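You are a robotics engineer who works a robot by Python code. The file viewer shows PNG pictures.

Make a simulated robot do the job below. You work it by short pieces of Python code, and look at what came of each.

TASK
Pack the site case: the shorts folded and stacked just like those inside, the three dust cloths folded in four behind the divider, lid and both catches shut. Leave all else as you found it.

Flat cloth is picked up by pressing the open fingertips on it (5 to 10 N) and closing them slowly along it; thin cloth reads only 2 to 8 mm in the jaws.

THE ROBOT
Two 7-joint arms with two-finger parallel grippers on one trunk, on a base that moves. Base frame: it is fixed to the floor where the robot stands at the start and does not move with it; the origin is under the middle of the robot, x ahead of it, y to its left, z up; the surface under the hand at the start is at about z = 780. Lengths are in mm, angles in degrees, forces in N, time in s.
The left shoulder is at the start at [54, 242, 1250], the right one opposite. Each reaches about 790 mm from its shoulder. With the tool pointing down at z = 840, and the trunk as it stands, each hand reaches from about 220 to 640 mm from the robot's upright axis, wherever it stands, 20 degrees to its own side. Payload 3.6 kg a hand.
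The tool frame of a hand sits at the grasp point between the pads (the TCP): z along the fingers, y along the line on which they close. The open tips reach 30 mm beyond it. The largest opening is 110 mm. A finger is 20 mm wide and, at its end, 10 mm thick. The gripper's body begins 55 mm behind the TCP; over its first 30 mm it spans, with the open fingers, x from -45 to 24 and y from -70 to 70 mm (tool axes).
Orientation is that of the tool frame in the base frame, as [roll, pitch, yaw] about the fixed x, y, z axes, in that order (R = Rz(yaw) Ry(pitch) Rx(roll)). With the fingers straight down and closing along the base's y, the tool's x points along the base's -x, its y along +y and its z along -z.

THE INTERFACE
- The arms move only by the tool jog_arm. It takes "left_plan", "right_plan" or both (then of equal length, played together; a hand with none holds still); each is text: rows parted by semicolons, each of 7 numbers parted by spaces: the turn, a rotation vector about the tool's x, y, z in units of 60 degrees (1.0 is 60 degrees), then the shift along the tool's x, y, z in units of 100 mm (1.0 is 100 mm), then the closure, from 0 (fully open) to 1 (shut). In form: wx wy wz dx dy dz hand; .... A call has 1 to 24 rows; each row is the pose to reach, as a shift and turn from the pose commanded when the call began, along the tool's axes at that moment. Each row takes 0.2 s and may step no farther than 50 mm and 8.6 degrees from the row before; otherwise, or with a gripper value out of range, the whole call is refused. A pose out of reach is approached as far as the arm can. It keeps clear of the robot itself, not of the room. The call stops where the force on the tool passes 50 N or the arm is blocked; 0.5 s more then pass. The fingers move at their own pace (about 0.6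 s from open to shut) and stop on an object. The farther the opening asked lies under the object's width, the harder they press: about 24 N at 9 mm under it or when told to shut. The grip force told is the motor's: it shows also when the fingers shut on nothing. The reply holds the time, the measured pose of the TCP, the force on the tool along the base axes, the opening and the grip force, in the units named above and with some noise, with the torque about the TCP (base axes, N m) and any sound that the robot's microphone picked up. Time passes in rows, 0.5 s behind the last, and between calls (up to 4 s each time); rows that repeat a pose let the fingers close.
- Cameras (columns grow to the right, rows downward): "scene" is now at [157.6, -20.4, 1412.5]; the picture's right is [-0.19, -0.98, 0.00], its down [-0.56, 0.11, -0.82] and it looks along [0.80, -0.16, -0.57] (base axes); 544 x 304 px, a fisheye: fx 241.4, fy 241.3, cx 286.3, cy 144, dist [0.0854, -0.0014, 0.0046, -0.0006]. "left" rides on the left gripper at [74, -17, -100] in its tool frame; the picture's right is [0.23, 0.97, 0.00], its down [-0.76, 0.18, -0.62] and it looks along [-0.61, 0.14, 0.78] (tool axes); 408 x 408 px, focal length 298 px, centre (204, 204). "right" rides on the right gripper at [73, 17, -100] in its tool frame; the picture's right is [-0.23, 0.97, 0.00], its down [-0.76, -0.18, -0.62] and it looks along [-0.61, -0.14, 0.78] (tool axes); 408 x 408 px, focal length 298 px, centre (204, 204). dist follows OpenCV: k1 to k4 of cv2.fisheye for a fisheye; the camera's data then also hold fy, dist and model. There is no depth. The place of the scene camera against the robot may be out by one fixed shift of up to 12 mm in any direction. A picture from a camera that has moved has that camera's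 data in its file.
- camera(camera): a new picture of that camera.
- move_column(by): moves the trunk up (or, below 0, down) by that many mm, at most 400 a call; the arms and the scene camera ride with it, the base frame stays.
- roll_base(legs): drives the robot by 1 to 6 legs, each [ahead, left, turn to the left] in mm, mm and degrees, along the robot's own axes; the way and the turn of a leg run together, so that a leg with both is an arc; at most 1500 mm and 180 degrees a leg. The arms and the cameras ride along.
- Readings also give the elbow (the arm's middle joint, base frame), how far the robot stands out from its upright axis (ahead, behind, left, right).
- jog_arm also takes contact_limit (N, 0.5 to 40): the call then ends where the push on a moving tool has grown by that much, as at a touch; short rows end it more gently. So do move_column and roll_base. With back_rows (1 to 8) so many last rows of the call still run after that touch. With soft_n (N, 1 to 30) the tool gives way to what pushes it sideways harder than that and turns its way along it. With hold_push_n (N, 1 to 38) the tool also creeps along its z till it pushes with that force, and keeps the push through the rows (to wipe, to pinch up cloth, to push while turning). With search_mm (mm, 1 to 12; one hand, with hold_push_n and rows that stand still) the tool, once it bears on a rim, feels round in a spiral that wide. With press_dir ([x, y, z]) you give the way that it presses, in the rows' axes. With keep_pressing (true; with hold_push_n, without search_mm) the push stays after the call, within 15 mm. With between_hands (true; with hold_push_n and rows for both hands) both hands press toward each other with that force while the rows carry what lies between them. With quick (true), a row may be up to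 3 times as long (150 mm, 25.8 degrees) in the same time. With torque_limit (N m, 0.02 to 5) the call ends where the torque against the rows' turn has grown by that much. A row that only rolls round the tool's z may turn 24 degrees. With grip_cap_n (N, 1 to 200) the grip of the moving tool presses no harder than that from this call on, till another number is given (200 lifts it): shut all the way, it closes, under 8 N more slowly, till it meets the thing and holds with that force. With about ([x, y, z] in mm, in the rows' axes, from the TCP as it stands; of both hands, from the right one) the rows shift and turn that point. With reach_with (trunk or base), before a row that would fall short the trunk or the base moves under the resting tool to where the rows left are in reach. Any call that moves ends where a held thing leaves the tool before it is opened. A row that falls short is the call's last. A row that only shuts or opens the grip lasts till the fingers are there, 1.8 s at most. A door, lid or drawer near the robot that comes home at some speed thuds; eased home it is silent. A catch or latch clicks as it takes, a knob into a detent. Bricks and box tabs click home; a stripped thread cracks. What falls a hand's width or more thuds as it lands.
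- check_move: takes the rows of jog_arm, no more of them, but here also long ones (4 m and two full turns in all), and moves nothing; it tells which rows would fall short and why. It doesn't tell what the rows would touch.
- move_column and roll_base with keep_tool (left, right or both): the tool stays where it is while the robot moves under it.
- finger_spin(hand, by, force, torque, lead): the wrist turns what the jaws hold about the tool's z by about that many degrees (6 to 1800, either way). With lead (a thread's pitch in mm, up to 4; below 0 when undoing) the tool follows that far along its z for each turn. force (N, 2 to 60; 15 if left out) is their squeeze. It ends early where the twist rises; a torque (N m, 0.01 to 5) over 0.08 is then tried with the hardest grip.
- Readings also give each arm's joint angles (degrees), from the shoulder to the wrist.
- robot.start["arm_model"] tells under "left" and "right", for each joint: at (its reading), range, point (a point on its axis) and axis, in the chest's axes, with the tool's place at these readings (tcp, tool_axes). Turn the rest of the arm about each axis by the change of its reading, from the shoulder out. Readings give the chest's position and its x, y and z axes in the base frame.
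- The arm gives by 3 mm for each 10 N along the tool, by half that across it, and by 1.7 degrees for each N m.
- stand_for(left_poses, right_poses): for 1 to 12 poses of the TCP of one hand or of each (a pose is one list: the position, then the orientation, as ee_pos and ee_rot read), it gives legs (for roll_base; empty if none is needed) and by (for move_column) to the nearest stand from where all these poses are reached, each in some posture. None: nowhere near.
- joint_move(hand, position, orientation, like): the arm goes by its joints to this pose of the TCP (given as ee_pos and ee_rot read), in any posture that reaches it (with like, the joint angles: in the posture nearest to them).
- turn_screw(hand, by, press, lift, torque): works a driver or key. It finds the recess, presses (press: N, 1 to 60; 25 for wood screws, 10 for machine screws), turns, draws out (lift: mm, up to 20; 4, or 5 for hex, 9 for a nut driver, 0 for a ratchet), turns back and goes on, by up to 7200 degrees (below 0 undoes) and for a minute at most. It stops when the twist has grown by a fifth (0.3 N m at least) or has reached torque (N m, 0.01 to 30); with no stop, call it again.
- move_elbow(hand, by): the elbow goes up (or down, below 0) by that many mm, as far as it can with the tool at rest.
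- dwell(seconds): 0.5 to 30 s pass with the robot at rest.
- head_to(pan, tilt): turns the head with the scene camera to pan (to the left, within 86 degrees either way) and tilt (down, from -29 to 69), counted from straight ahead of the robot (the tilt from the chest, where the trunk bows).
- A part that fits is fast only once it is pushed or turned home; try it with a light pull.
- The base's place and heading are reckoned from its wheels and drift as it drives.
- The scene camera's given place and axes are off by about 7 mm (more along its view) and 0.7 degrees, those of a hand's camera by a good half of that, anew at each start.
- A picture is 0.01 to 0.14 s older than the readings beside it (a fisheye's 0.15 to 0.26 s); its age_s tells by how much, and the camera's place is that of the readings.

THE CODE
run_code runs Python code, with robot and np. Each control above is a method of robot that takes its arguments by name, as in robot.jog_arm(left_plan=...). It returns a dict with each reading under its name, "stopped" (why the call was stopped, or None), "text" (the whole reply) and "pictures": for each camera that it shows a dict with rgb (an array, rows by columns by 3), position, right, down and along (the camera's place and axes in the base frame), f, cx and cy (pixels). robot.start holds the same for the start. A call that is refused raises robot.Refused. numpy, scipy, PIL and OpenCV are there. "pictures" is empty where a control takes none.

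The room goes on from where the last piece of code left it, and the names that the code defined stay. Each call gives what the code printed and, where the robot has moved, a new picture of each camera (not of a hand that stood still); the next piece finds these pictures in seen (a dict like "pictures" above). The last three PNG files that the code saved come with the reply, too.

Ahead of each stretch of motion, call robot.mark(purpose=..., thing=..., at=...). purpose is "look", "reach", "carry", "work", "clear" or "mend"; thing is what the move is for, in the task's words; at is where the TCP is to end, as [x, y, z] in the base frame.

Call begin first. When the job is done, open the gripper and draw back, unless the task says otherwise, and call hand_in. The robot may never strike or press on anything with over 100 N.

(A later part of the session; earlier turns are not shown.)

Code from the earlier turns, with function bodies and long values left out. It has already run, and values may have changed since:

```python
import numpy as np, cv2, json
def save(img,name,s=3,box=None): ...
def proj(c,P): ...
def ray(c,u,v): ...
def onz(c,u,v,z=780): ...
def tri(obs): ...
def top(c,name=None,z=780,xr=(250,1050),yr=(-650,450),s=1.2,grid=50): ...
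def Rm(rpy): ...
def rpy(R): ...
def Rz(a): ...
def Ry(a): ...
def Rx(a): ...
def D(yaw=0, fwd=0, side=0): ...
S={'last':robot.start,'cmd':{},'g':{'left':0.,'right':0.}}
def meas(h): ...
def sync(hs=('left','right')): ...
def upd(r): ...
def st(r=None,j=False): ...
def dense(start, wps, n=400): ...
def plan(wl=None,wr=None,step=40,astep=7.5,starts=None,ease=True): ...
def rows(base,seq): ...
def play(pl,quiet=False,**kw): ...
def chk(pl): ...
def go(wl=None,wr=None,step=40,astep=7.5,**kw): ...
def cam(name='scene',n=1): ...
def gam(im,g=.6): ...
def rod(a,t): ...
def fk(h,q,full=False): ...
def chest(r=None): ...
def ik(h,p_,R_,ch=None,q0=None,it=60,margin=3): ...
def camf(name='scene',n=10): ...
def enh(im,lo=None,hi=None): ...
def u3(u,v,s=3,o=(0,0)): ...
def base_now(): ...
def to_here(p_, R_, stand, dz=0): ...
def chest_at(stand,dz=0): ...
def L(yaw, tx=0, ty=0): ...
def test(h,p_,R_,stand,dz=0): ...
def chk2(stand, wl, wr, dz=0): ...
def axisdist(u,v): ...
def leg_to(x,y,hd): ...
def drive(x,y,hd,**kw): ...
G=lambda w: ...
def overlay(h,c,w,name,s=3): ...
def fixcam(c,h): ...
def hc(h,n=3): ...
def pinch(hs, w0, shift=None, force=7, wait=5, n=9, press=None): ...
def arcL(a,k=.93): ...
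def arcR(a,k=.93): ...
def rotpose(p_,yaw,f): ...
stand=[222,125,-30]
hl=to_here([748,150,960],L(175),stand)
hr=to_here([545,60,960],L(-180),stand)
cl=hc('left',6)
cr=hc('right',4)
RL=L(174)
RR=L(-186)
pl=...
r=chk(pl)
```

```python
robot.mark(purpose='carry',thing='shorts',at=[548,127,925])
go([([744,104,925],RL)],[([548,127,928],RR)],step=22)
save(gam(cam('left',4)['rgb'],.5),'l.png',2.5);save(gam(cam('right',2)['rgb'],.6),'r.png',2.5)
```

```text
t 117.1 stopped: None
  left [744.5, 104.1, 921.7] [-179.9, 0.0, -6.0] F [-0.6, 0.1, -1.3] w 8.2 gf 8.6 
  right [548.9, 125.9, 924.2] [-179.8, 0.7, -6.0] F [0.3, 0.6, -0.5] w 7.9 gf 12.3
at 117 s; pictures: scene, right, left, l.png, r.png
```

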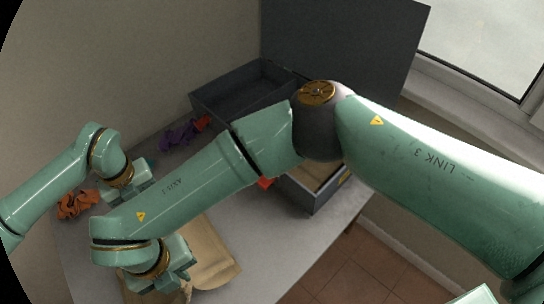

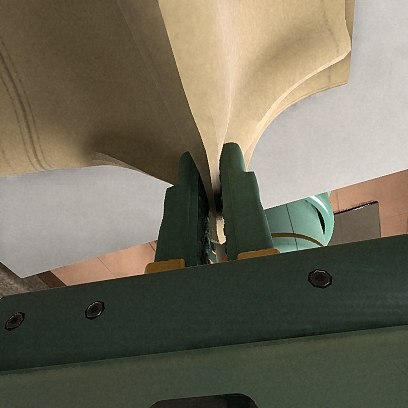

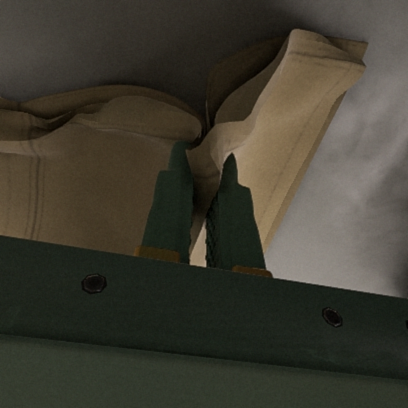

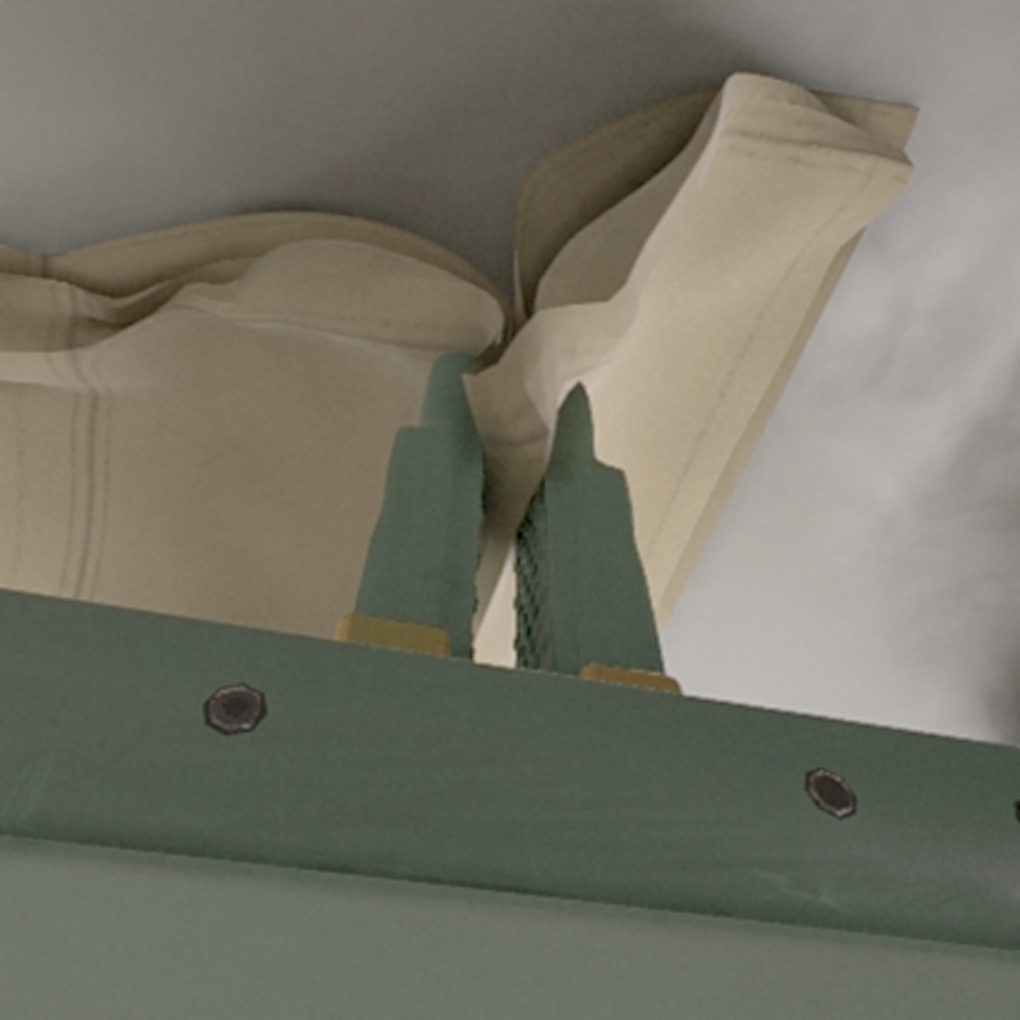

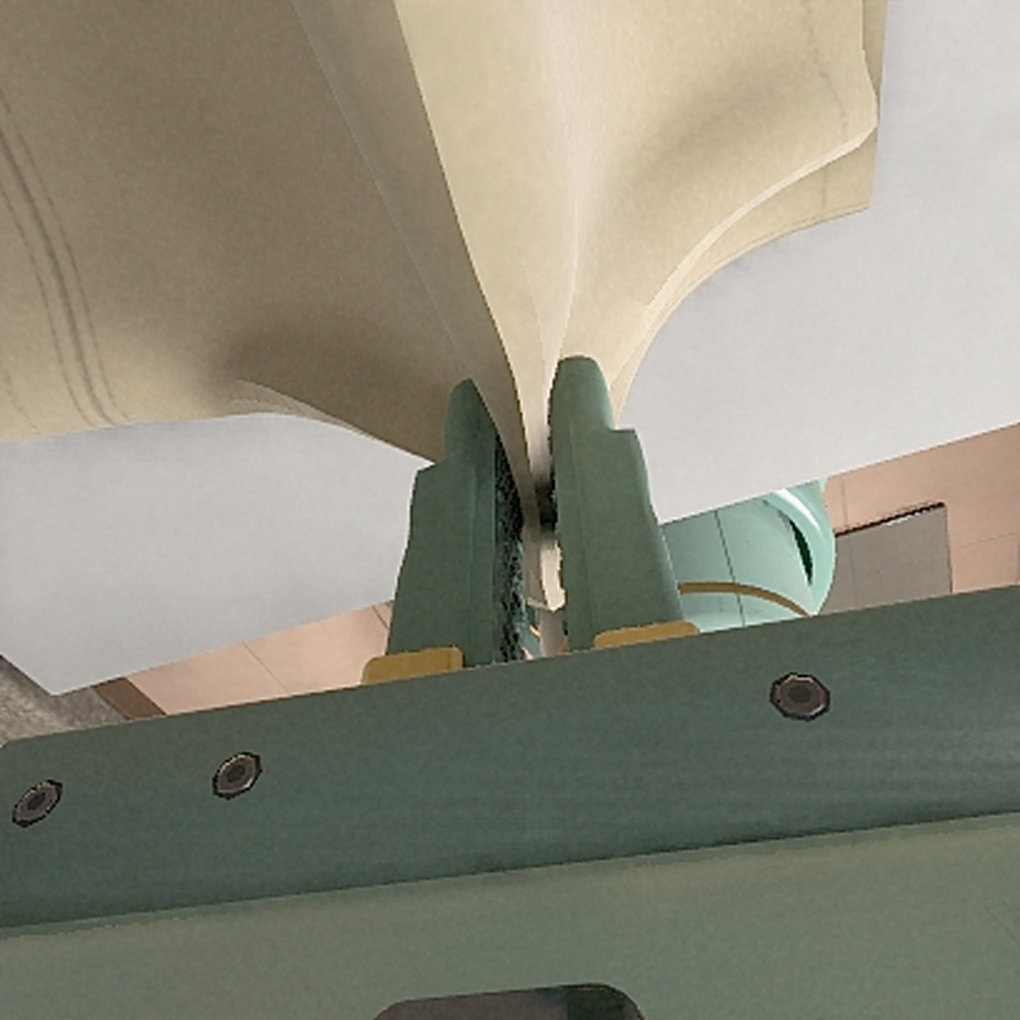

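```python
stand=[250,-200,-37]
def pair(y,z,lean=0,xn=575,xf=771,dy=0): return ([xf,y+dy,z],L(181.5,0,lean)),([xn,y,z+3],L(-178.5,0,lean))
seqL=[];seqR=[]
for y,z,ln in ((-275,1180,0),(-275,1075,0),(-340,1000,5),(-420,915,10),(-487,850,15)):
    a,b=pair(y,z,ln,dy=5); seqL.append(to_here(*a,stand));seqR.append(to_here(*b,stand))
    print(y,z,'L',test('left',*a,stand));print('        R',test('right',*b,stand))
print(seqL[0][0],seqR[0][0])
up=[([744,104,1080],RL)],[([548,127,1083],RR)]
chk(plan(up[0]+seqL[:1],up[1]+seqR[:1]))
chk(plan(up[0]+seqL,up[1]+seqR))
```

```text
-275 1180 L e0/0 reach 424 q[105, 50, -80, 102, -129, 133, 43] wrist[413, 256, 157] elbow[744, 7, 1291]
        R e0/0 reach 470 q[104, -13, -75, 89, -128, 129, 19] wrist[260, 135, 146] elbow[440, -522, 1305]
-275 1075 L e0/0 reach 407 q[89, 52, -78, 106, -133, 120, 51] wrist[423, 256, 53] elbow[745, 16, 1231]
        R e0/0 reach 454 q[90, -12, -82, 94, -138, 123, 24] wrist[270, 135, 41] elbow[442, -528, 1225]
-340 1000 L e0/0 reach 441 q[78, 42, -77, 97, -136, 106, 58] wrist[459, 218, -20] elbow[742, -30, 1182]
        R e0/0 reach 444 q[83, -4, -90, 96, -145, 119, 21] wrist[306, 96, -31] elbow[419, -567, 1186]
-420 915 L e0/0 reach 502 q[70, 28, -77, 78, -138, 91, 60] wrist[505, 167, -103] elbow[720, -99, 1132]
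        R e0/0 reach 454 q[76, 5, -96, 94, -152, 112, 16] wrist[352, 45, -115] elbow[384, -601, 1146]
-487 850 L e0/0 reach 561 q[66, 13, -77, 54, -134, 75, 56] wrist[542, 126, -168] elbow[682, -167, 1105]
        R e0/0 reach 479 q[71, 10, -99, 86, -158, 105, 12] wrist[389, 5, -180] elbow[359, -613, 1117]
[ 751.67178088  123.59042079 1180.        ] [ 558.27510491   91.36115266 1183.        ]
8 rows: every row is in reach
20 rows: every row is in reach
at 117 s; pictures: scene
```

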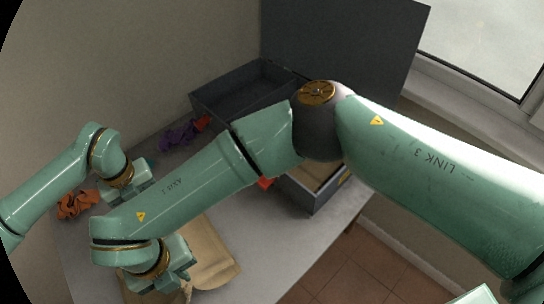

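```python
A_pre=cam('scene',8)
robot.mark(purpose='carry',thing='shorts',at=[558,91,1183])
go(up[0]+seqL[:1],up[1]+seqR[:1],step=28)
upd(robot.head_to(pan=8,tilt=48))
A=cam('scene',6);save(gam(A['rgb'],.7),'a.png',3)
save(gam(cam('left',4)['rgb'],.5),'l.png',2);save(gam(cam('right',2)['rgb'],.6),'r.png',2)
```

```text
t 120.1 stopped: None
  left [751.7, 124.8, 1175.9] [179.8, 0.0, 9.4] F [0.0, 0.0, -1.5] w 8.2 gf 8.5 
  right [561.7, 89.7, 1179.3] [-179.8, 0.3, 9.5] F [-0.2, 0.5, -1.1] w 7.9 gf 12.2
at 123 s; pictures: scene, right, left, a.png, l.png, r.png
```

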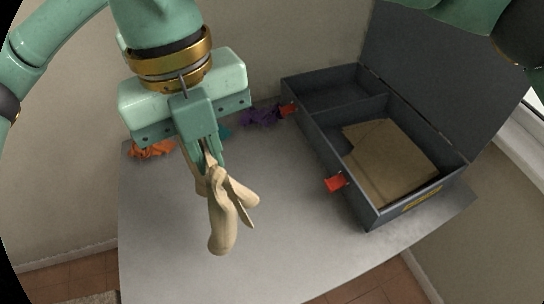

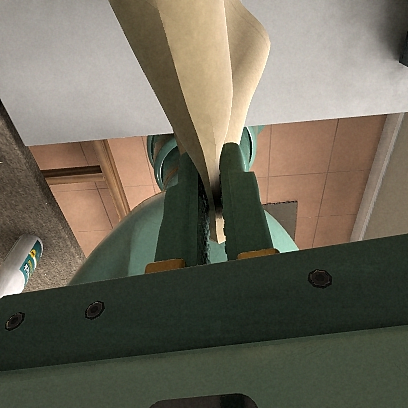

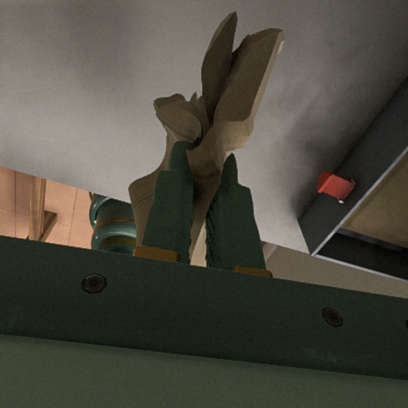

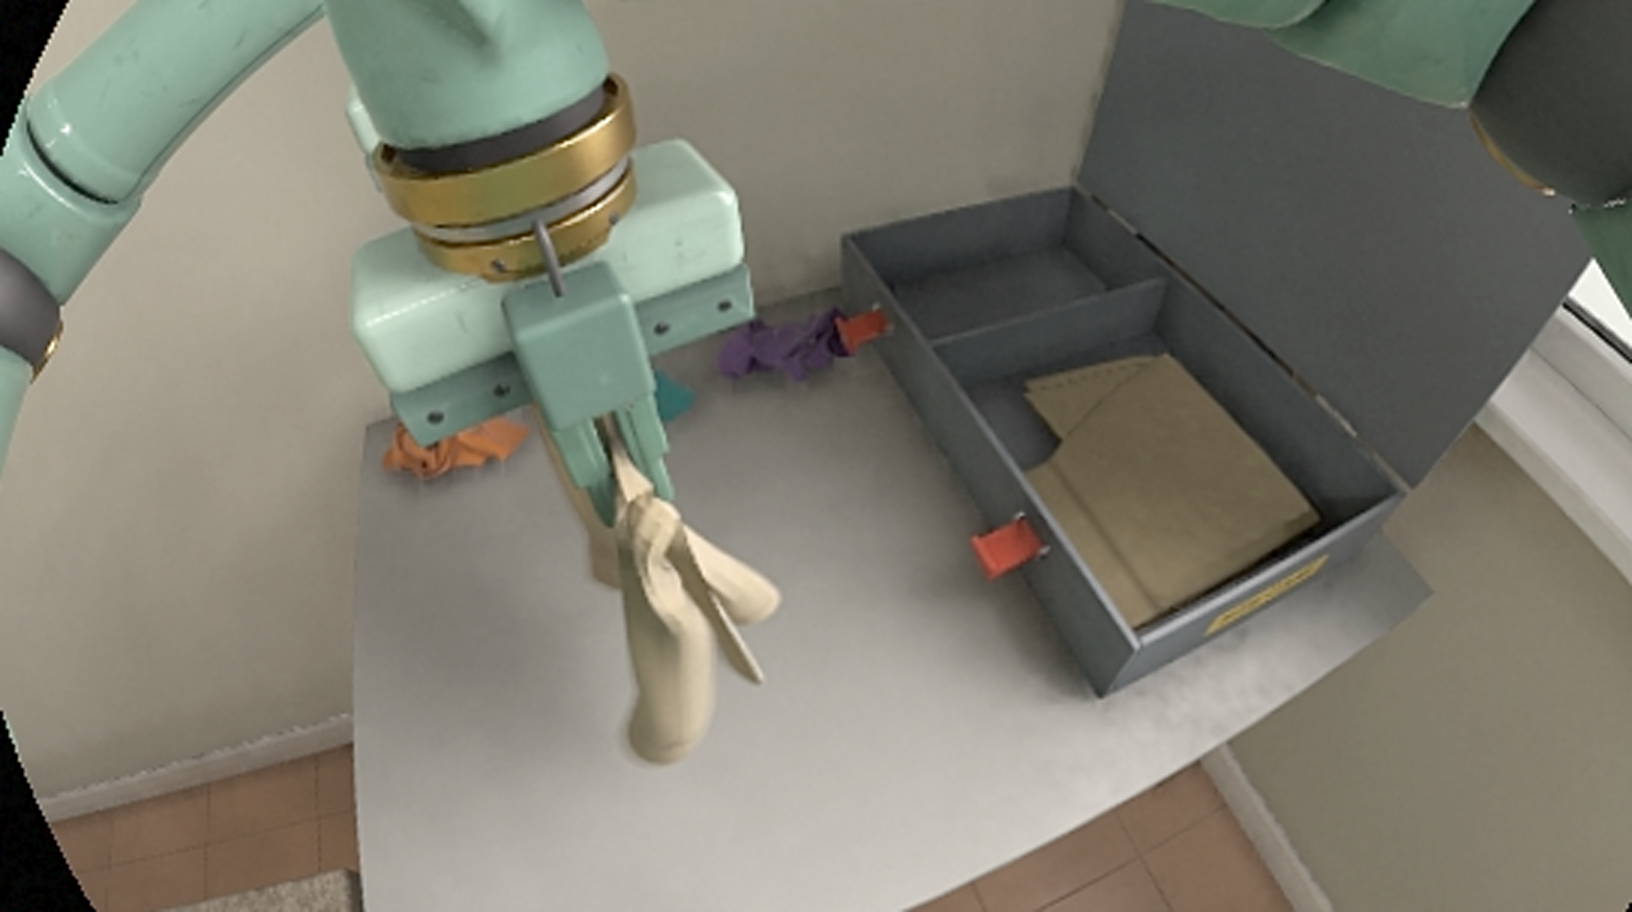

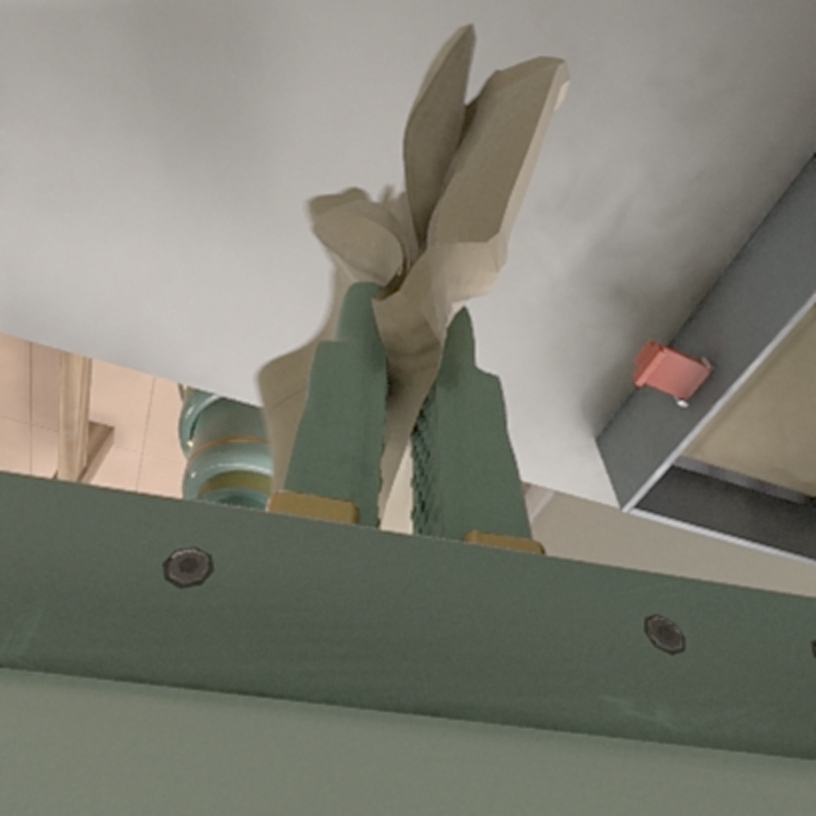

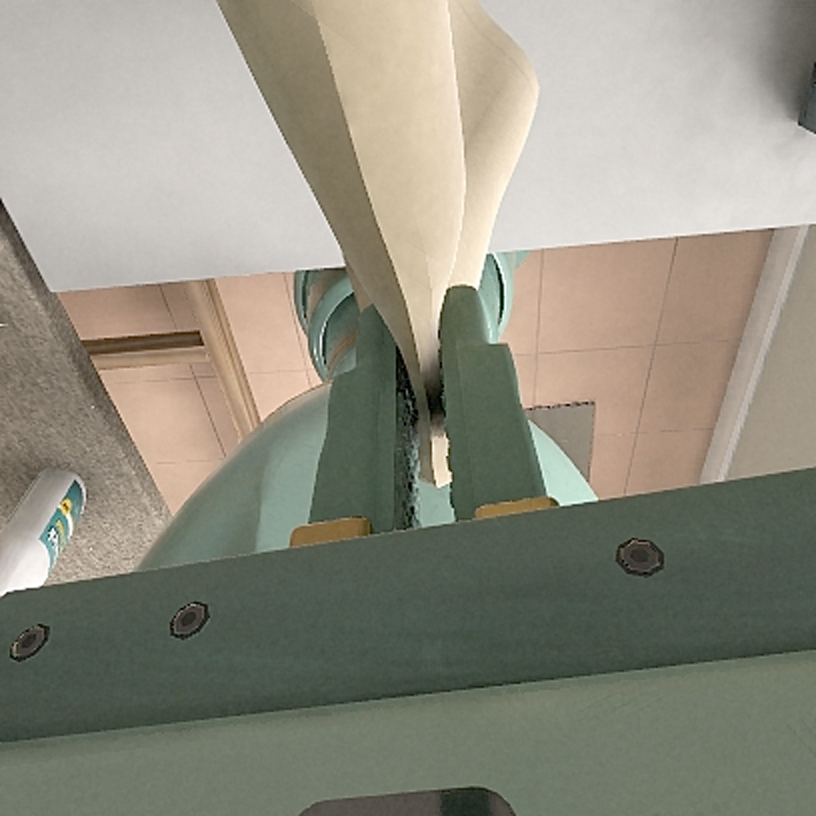

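```python
def onsphere(c,u,v,C,R):
    r=ray(c,u,v);o=np.array(c['position'])-C;b=o@r;d=b*b-(o@o-R*R)
    return C+o+r*(-b+np.sqrt(max(d,0)))
pl_,Rl_=meas('left');pr_,Rr_=meas('right');ax=(pl_-pr_);ax[2]=0;ax/=np.linalg.norm(ax);nn=np.cross([0,0,1],ax)
def loc(P): d=P-(pr_-[0,0,30]);return np.array([d@ax,d@nn,d[2]]).round()
cl=hc('left');cr=hc('right')
for nm,uv,R in (('inner leg near',(762,680),160),('outer leg near',(778,600),160),('waist near',(665,762),235),('waist far',(608,585),235)):
    print(nm,[loc(onz(A,*u3(*uv),pr_[2]-30-h)) for h in (R-25,R)])
for nm,uv,R in (('inner leg far',(235,13),160),('outer leg far',(283,35),160),('waist near',(130,187),235),('waist far',(155,103),235)):
    print(nm,[loc(onz(cl,*uv,pr_[2]-30-h)) for h in (R-25,R)])
print('outer near by right cam',[loc(onz(cr,268,42,pr_[2]-30-h)) for h in (135,160)])
A_hang=A
for z in (815,830):
    print(z,{nm:onz(A,*u3(*uv),z).round().tolist() for nm,uv in dict(foldnear=(1322,518),foldfar=(1168,355),hemfar=(1026,393),step=(1062,443)).items()})
print({nm:onz(A,*u3(*uv),890).round().tolist() for nm,uv in dict(NL=(1139,648),NR=(1409,493),FL=(843,236),FR=(1075,187)).items()},onz(A,*u3(1102,696)).round(),onz(A,*u3(1433,593)).round())
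print('NL by left cam',onz(cl,313,256,888).round(),onz(cl,298,219,780).round())
```

```text
inner leg near [array([ -43.,  -26., -135.]), array([ -32.,  -28., -160.])]
outer leg near [array([  -2.,  -57., -135.]), array([  11.,  -61., -160.])]
waist near [array([ -31.,   47., -210.]), array([ -21.,   49., -235.])]
waist far [array([ 111.,   34., -210.]), array([ 129.,   35., -235.])]
inner leg far [array([ 248.,  -14., -135.]), array([ 246.,  -17., -160.])]
outer leg far [array([ 242.,  -54., -135.]), array([ 239.,  -61., -160.])]
waist near [array([  18.,   63., -210.]), array([  -1.,   67., -235.])]
waist far [array([ 140.,   43., -210.]), array([ 131.,   45., -235.])]
outer near by right cam [array([  18.,  -51., -135.]), array([  12.,  -55., -160.])]
815 {'foldnear': [554.0, -542.0, 815.0], 'foldfar': [830.0, -530.0, 815.0], 'hemfar': [834.0, -322.0, 815.0], 'step': [753.0, -321.0, 815.0]}
830 {'foldnear': [549.0, -526.0, 830.0], 'foldfar': [818.0, -515.0, 830.0], 'hemfar': [822.0, -312.0, 830.0], 'step': [743.0, -311.0, 830.0]}
{'NL': [496.0, -220.0, 890.0], 'NR': [509.0, -585.0, 890.0], 'FL': [1102.0, -198.0, 890.0], 'FR': [1119.0, -560.0, 890.0]} [ 499. -224.  780.] [ 426. -641.  780.]
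NL by left cam [ 503. -209.  888.] [ 502. -207.  780.]
at 124 s; pictures: none, as the robot has not moved
```

```python
robot.mark(purpose='carry',thing='shorts',at=[580,-215,1092])
r=upd(robot.move_column(by=-86));sync();st(j=True);print(r['chest position'],r['chest axes'])
# stand at which the held pair comes to lie along the case wall
b,hd=base_now();pl_,_=meas('left');pr_,_=meas('right');d=pl_-pr_
dth=2.0-np.degrees(np.arctan2(d[1],d[0]));tb=np.array([580,-212,0])-Rz(dth)@(pr_-b);print(tb,hd+dth)
drive(tb[0],tb[1],hd+dth)
A=cam('scene',8);save(gam(A['rgb'],.7),'a.png',3)
save(gam(cam('left',4)['rgb'],.5),'l.png',2);save(gam(cam('right',2)['rgb'],.6),'r.png',2)
```

```text
t 125.9 stopped: None
  left [751.6, 124.8, 1090.9] [179.9, 0.0, 9.4] F [-0.1, 0.0, -1.4] w 8.2 gf 9.8 ([109.4, 53.4, -80.6, 108.5, -126.7, 131.5, 47.2], [702.0, 400.1, 1203.9])
  right [561.6, 89.9, 1093.7] [-179.9, 0.4, 9.8] F [-0.2, 0.4, -1.3] w 7.9 gf 12.4 ([127.5, -11.5, -90.5, 91.9, -93.3, 100.4, 32.0], [453.0, -177.9, 1304.1])
[276.6, 91.9, 1166.8] [[0.8641, -0.4751, -0.166], [0.4817, 0.8763, -0.0001], [0.1455, -0.0798, 0.9861]]
[  252.46722291  -132.75424346 -1093.7       ] -37.408306648983974
base [256.7, -134.6, -36.9] [302.7, -170.6, 1167.0]
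t 128.5 stopped: None
  left [777.6, -204.0, 1089.6] [-180.0, 0.0, 1.5] F [0.2, -0.2, -1.6] w 8.2 gf 9.2 
  right [584.2, -211.7, 1092.7] [-179.8, 0.5, 1.9] F [0.3, 0.3, -1.3] w 7.9 gf 12.3
at 130 s; pictures: scene, right, left, a.png, l.png, r.png
```

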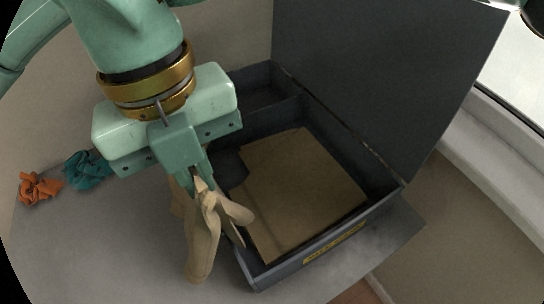

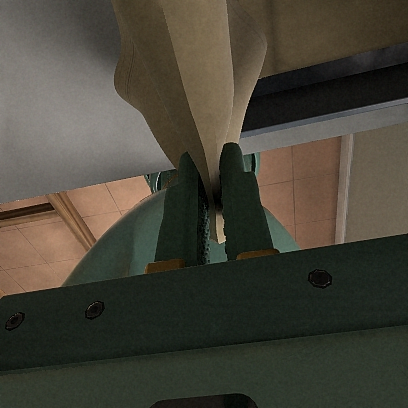

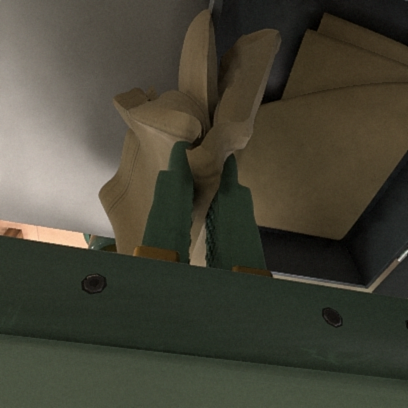

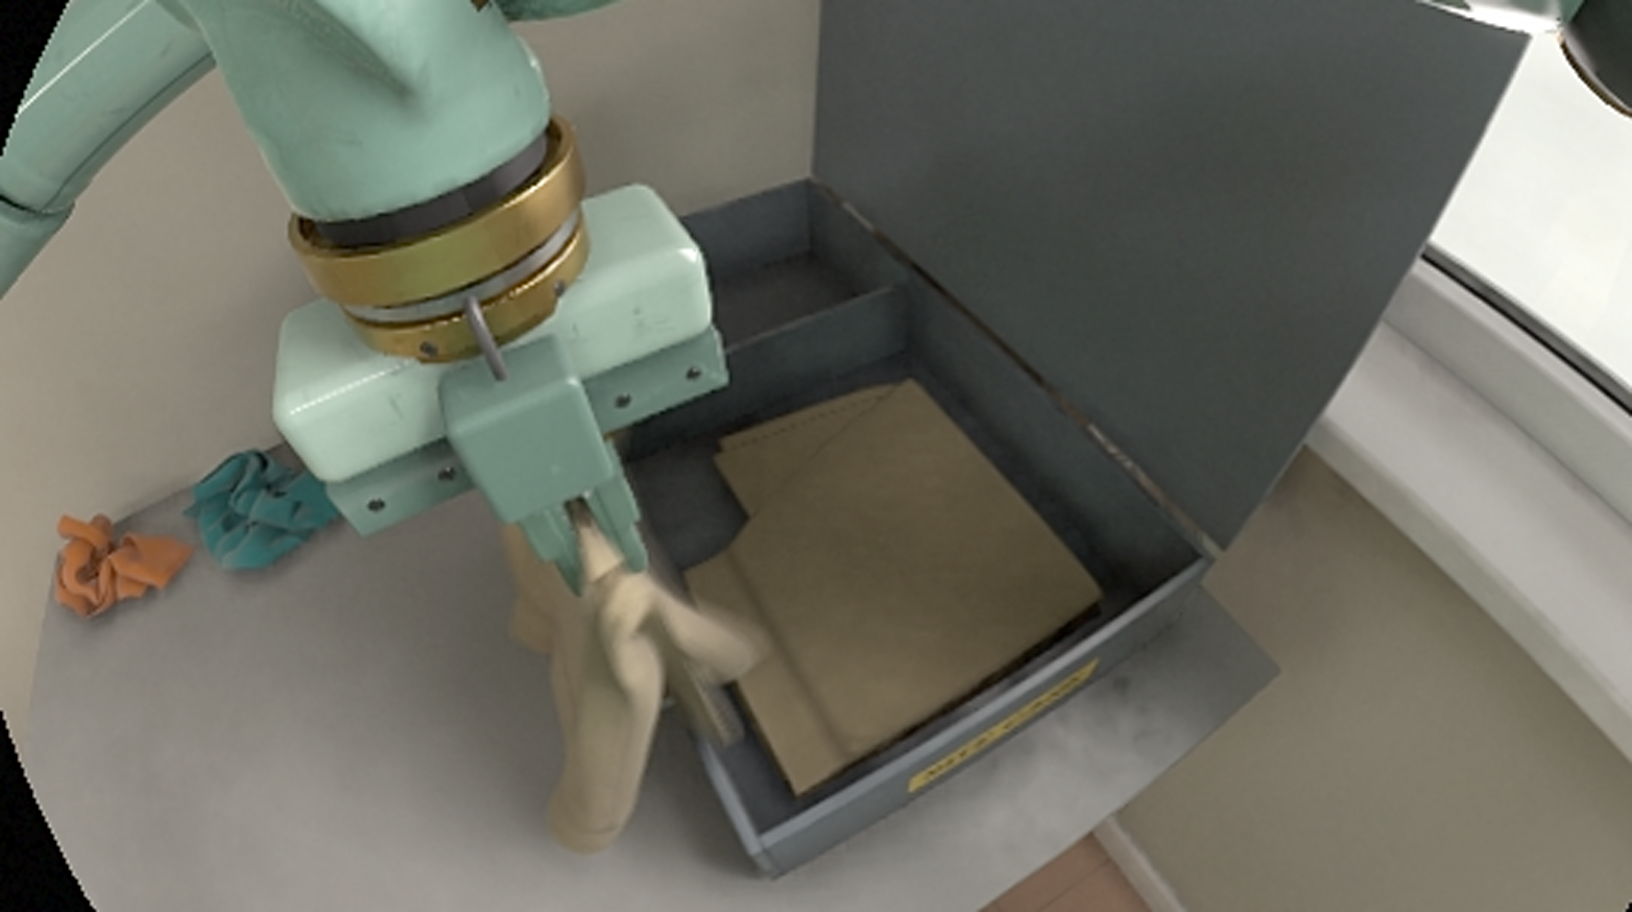

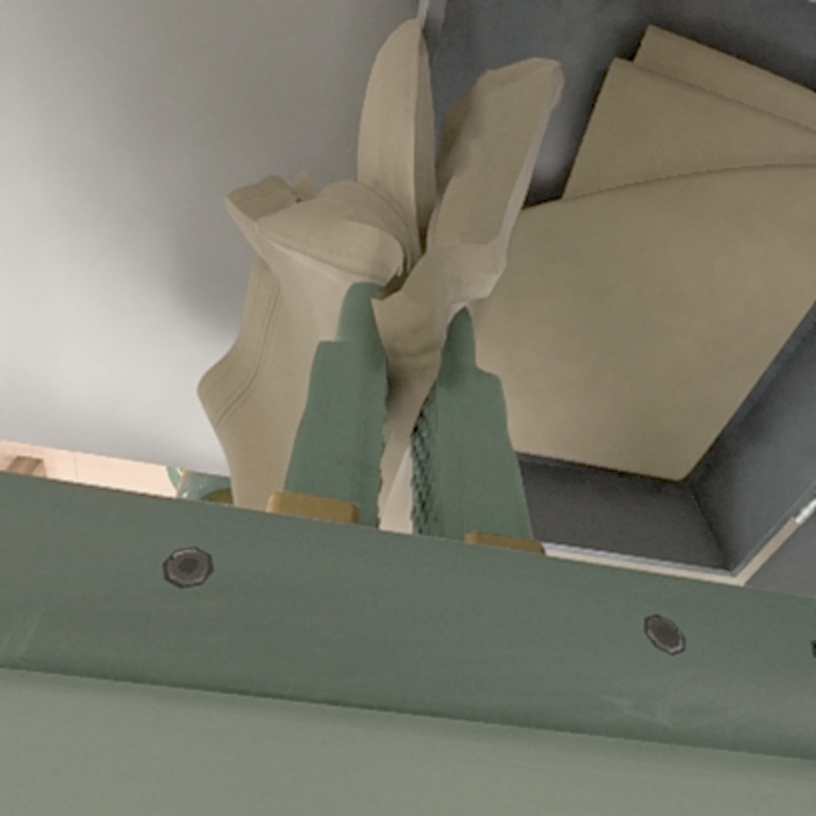

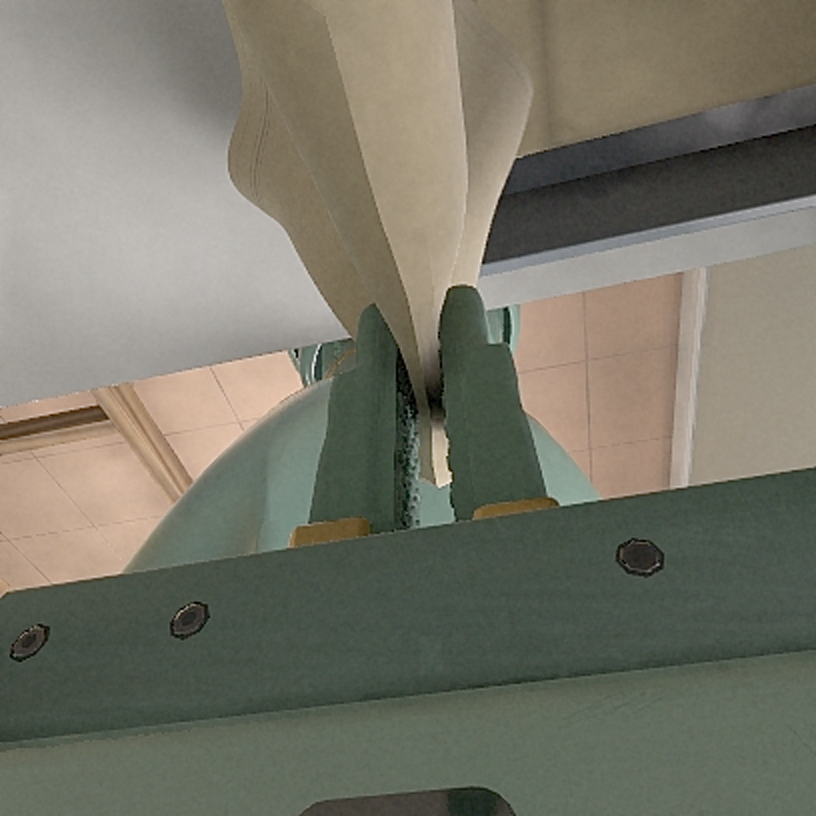

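```python
cl=hc('left',4);cr=hc('right',3)
for nm,a,b in (('hem up',(306,29.3),(713,459)),('hem low',(325,12.5),(719,441)),('step',(282,99),(749,517)),('fold near',(341,240),(1101,599)),('NR in',(367,287),(1203,560))):
    P,e=tri([(cl,*a),(A,*u3(*b))]);print(nm,P.round(),e,'left@815',onz(cl,*a,815).round(),'scene@815',onz(A,*u3(*b),815).round())
print({nm:onz(A,*u3(*uv),815).round().tolist() for nm,uv in dict(waistnear=(797,794),waistfar=(684,570),foldfar=(911,379)).items()})
print({nm:onz(A,*u3(*uv),890).round().tolist() for nm,uv in dict(NL=(757,852),NR=(1213,562),FR=(811,179),div=(903,284)).items()},onz(A,*u3(773,879)).round(),onz(A,*u3(1281,671)).round())
print('right cam: near edge',onz(cr,262,77,815).round(),onz(cr,400,43,815).round(),'rim in',onz(cr,245,131,888).round(),onz(cr,400,98,888).round())
A_place=A
```

```text
hem up [ 829. -310.  811.] [array([2.4, 0.4]), array([-0.8,  0.6])] left@815 [ 829. -306.  815.] scene@815 [ 827. -312.  815.]
hem low [ 849. -323.  809.] [array([2.4, 0.3]), array([-0.7,  0.6])] left@815 [ 849. -319.  815.] scene@815 [ 845. -325.  815.]
step [ 753. -314.  815.] [array([1.6, 0.3]), array([-0.6,  0.5])] left@815 [ 753. -312.  815.] scene@815 [ 754. -316.  815.]
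fold near [ 547. -519.  815.] [array([1.7, 0.7]), array([-0.8,  1. ])] left@815 [ 548. -515.  815.] scene@815 [ 549. -523.  815.]
NR in [ 511. -564.  882.] [array([2.5, 1.3]), array([-1.1,  1.6])] left@815 [ 439. -640.  815.] scene@815 [ 530. -623.  815.]
{'waistnear': [532.0, -252.0, 815.0], 'waistfar': [730.0, -249.0, 815.0], 'foldfar': [830.0, -520.0, 815.0]}
{'NL': [493.0, -215.0, 890.0], 'NR': [506.0, -568.0, 890.0], 'FR': [1114.0, -552.0, 890.0], 'div': [881.0, -538.0, 890.0]} [ 495. -213.  780.] [ 422. -634.  780.]
right cam: near edge [ 543. -267.  815.] [ 549. -423.  815.] rim in [ 513. -236.  888.] [ 518. -394.  888.]
at 131 s; pictures: none, as the robot has not moved
```

```python
def tp(y,z,lean,g=1.,xr=580):
    out=[]
    for x,yaw,dy,dz in ((xr+193.5,181.5,7,-3),(xr,-178.1,0,0)):
        R_=L(yaw,0,lean); out.append((np.array([x,y+dy,z+dz])-30*R_[:,2],R_,g))
    return out
def tpath(ws,**k): 
    P=[tp(*w) for w in ws]; return plan([p_[0] for p_ in P],[p_[1] for p_ in P],**k)
ws=[(-245,1042,-12),(-272,978,-22)]
rest=[(-325,955,-22),(-385,918,-15),(-440,875,-2),(-480,842,10)]
r=chk(tpath(ws+rest))
pl=tpath(ws,step=20)
if 'short' not in r['text']:
    robot.mark(purpose='carry',thing='shorts',at=[580,-283,1006])
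    play(pl,quiet=True);st(j=True)
    A=cam('scene',4);save(gam(A['rgb'],.6),'a.png',5,(130,100,430,304))
    save(gam(cam('left',4)['rgb'],.5),'l.png',2);save(gam(cam('right',2)['rgb'],.6),'r.png',2)
```

```text
11 rows: every row is in reach
t 132.5 stopped: None
  left [772.8, -274.5, 1002.7] [-157.9, -0.7, 1.4] F [-0.6, 0.6, -0.5] w 8.2 gf 9.7 ([107.4, 28.9, -98.7, 87.5, -133.2, 137.2, 44.3], [766.0, -57.1, 1199.0])
  right [579.3, -281.7, 1005.4] [-157.9, -0.7, 1.8] F [0.1, 0.3, -0.8] w 7.9 gf 12.3 ([105.2, 10.7, -92.3, 106.4, -96.1, 81.1, 31.0], [404.0, -584.2, 1192.9])
at 133 s; pictures: scene, right, left, a.png, l.png, r.png
```

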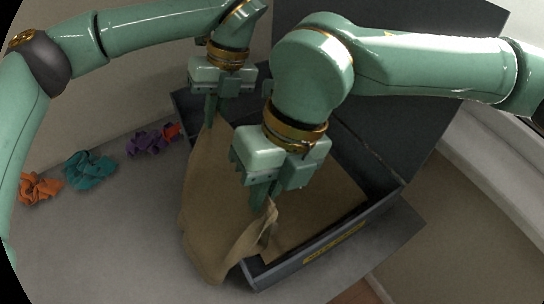

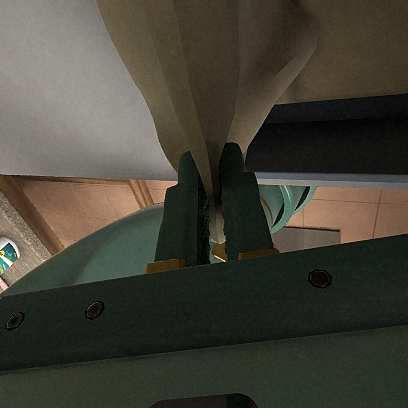

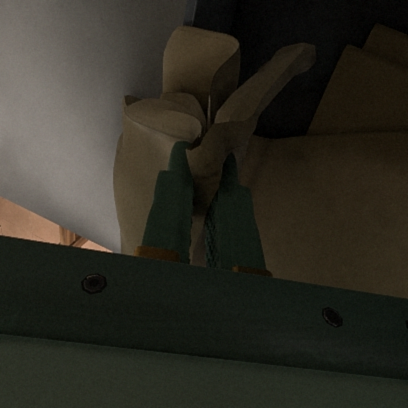

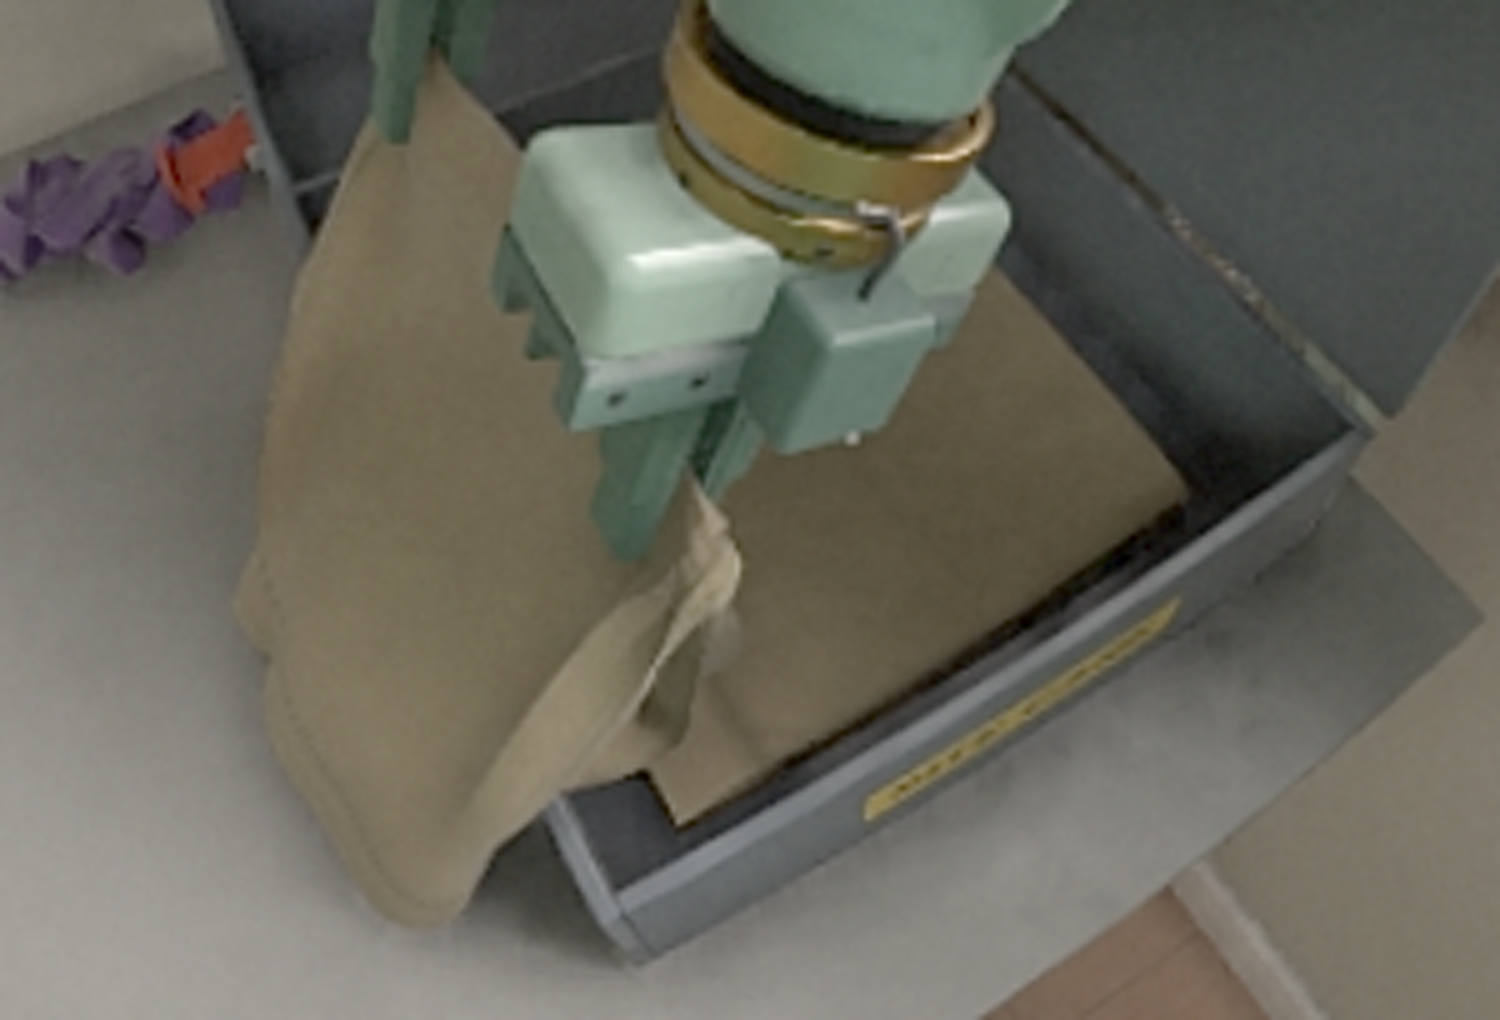

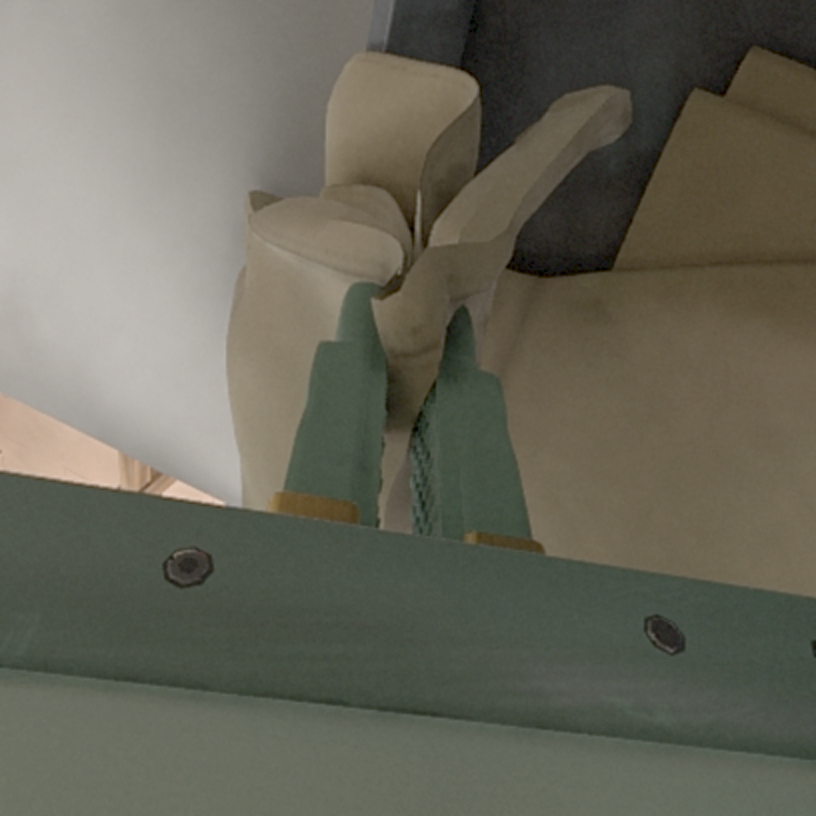

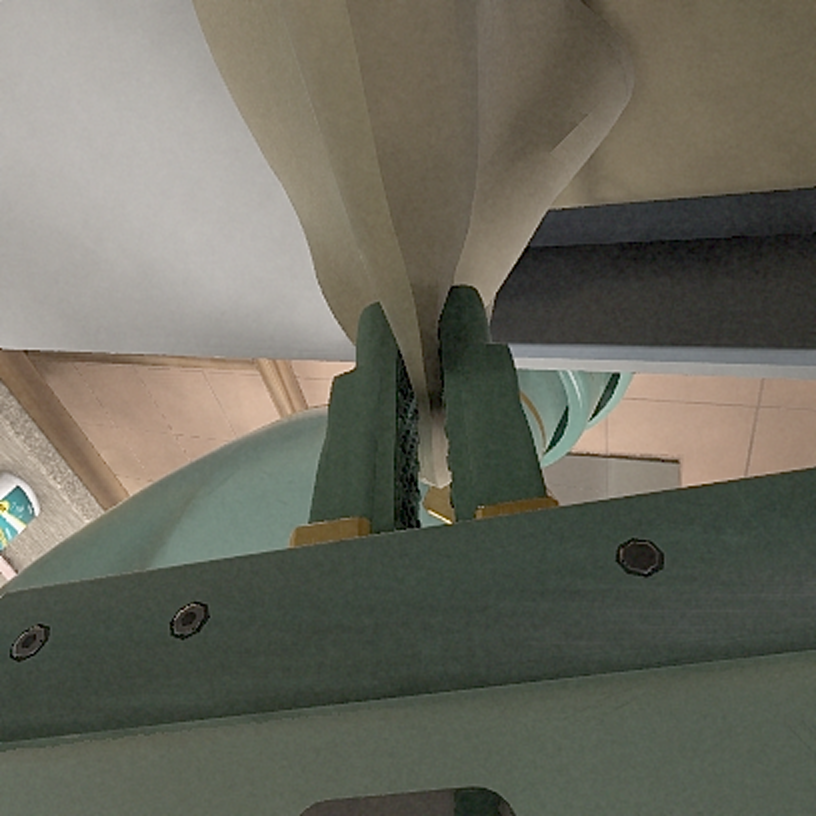

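```python
robot.mark(purpose='carry',thing='shorts',at=[580,-475,872])
pl=tpath([(-325,960,-22),(-385,925,-15)],step=18)
play(pl,quiet=True);st(j=True)
A=cam('scene',4);save(gam(A['rgb'],.6),'a.png',5,(130,100,430,304))
save(gam(cam('left',4)['rgb'],.45),'l.png',2);save(gam(cam('right',2)['rgb'],.6),'r.png',2)
```

```text
t 135.0 stopped: None
  left [773.0, -384.7, 951.1] [-164.9, -0.4, 1.6] F [-0.7, 0.7, -0.9] w 8.2 gf 8.9 ([98.5, 11.1, -94.1, 61.9, -133.7, 125.6, 44.9], [731.1, -148.0, 1155.9])
  right [579.4, -391.7, 954.2] [-165.0, -0.6, 1.9] F [0.3, 1.0, -0.3] w 7.9 gf 11.8 ([104.8, 21.6, -100.8, 105.1, -100.3, 82.5, 17.5], [360.1, -625.0, 1186.0])
at 136 s; pictures: scene, right, left, a.png, l.png, r.png
```

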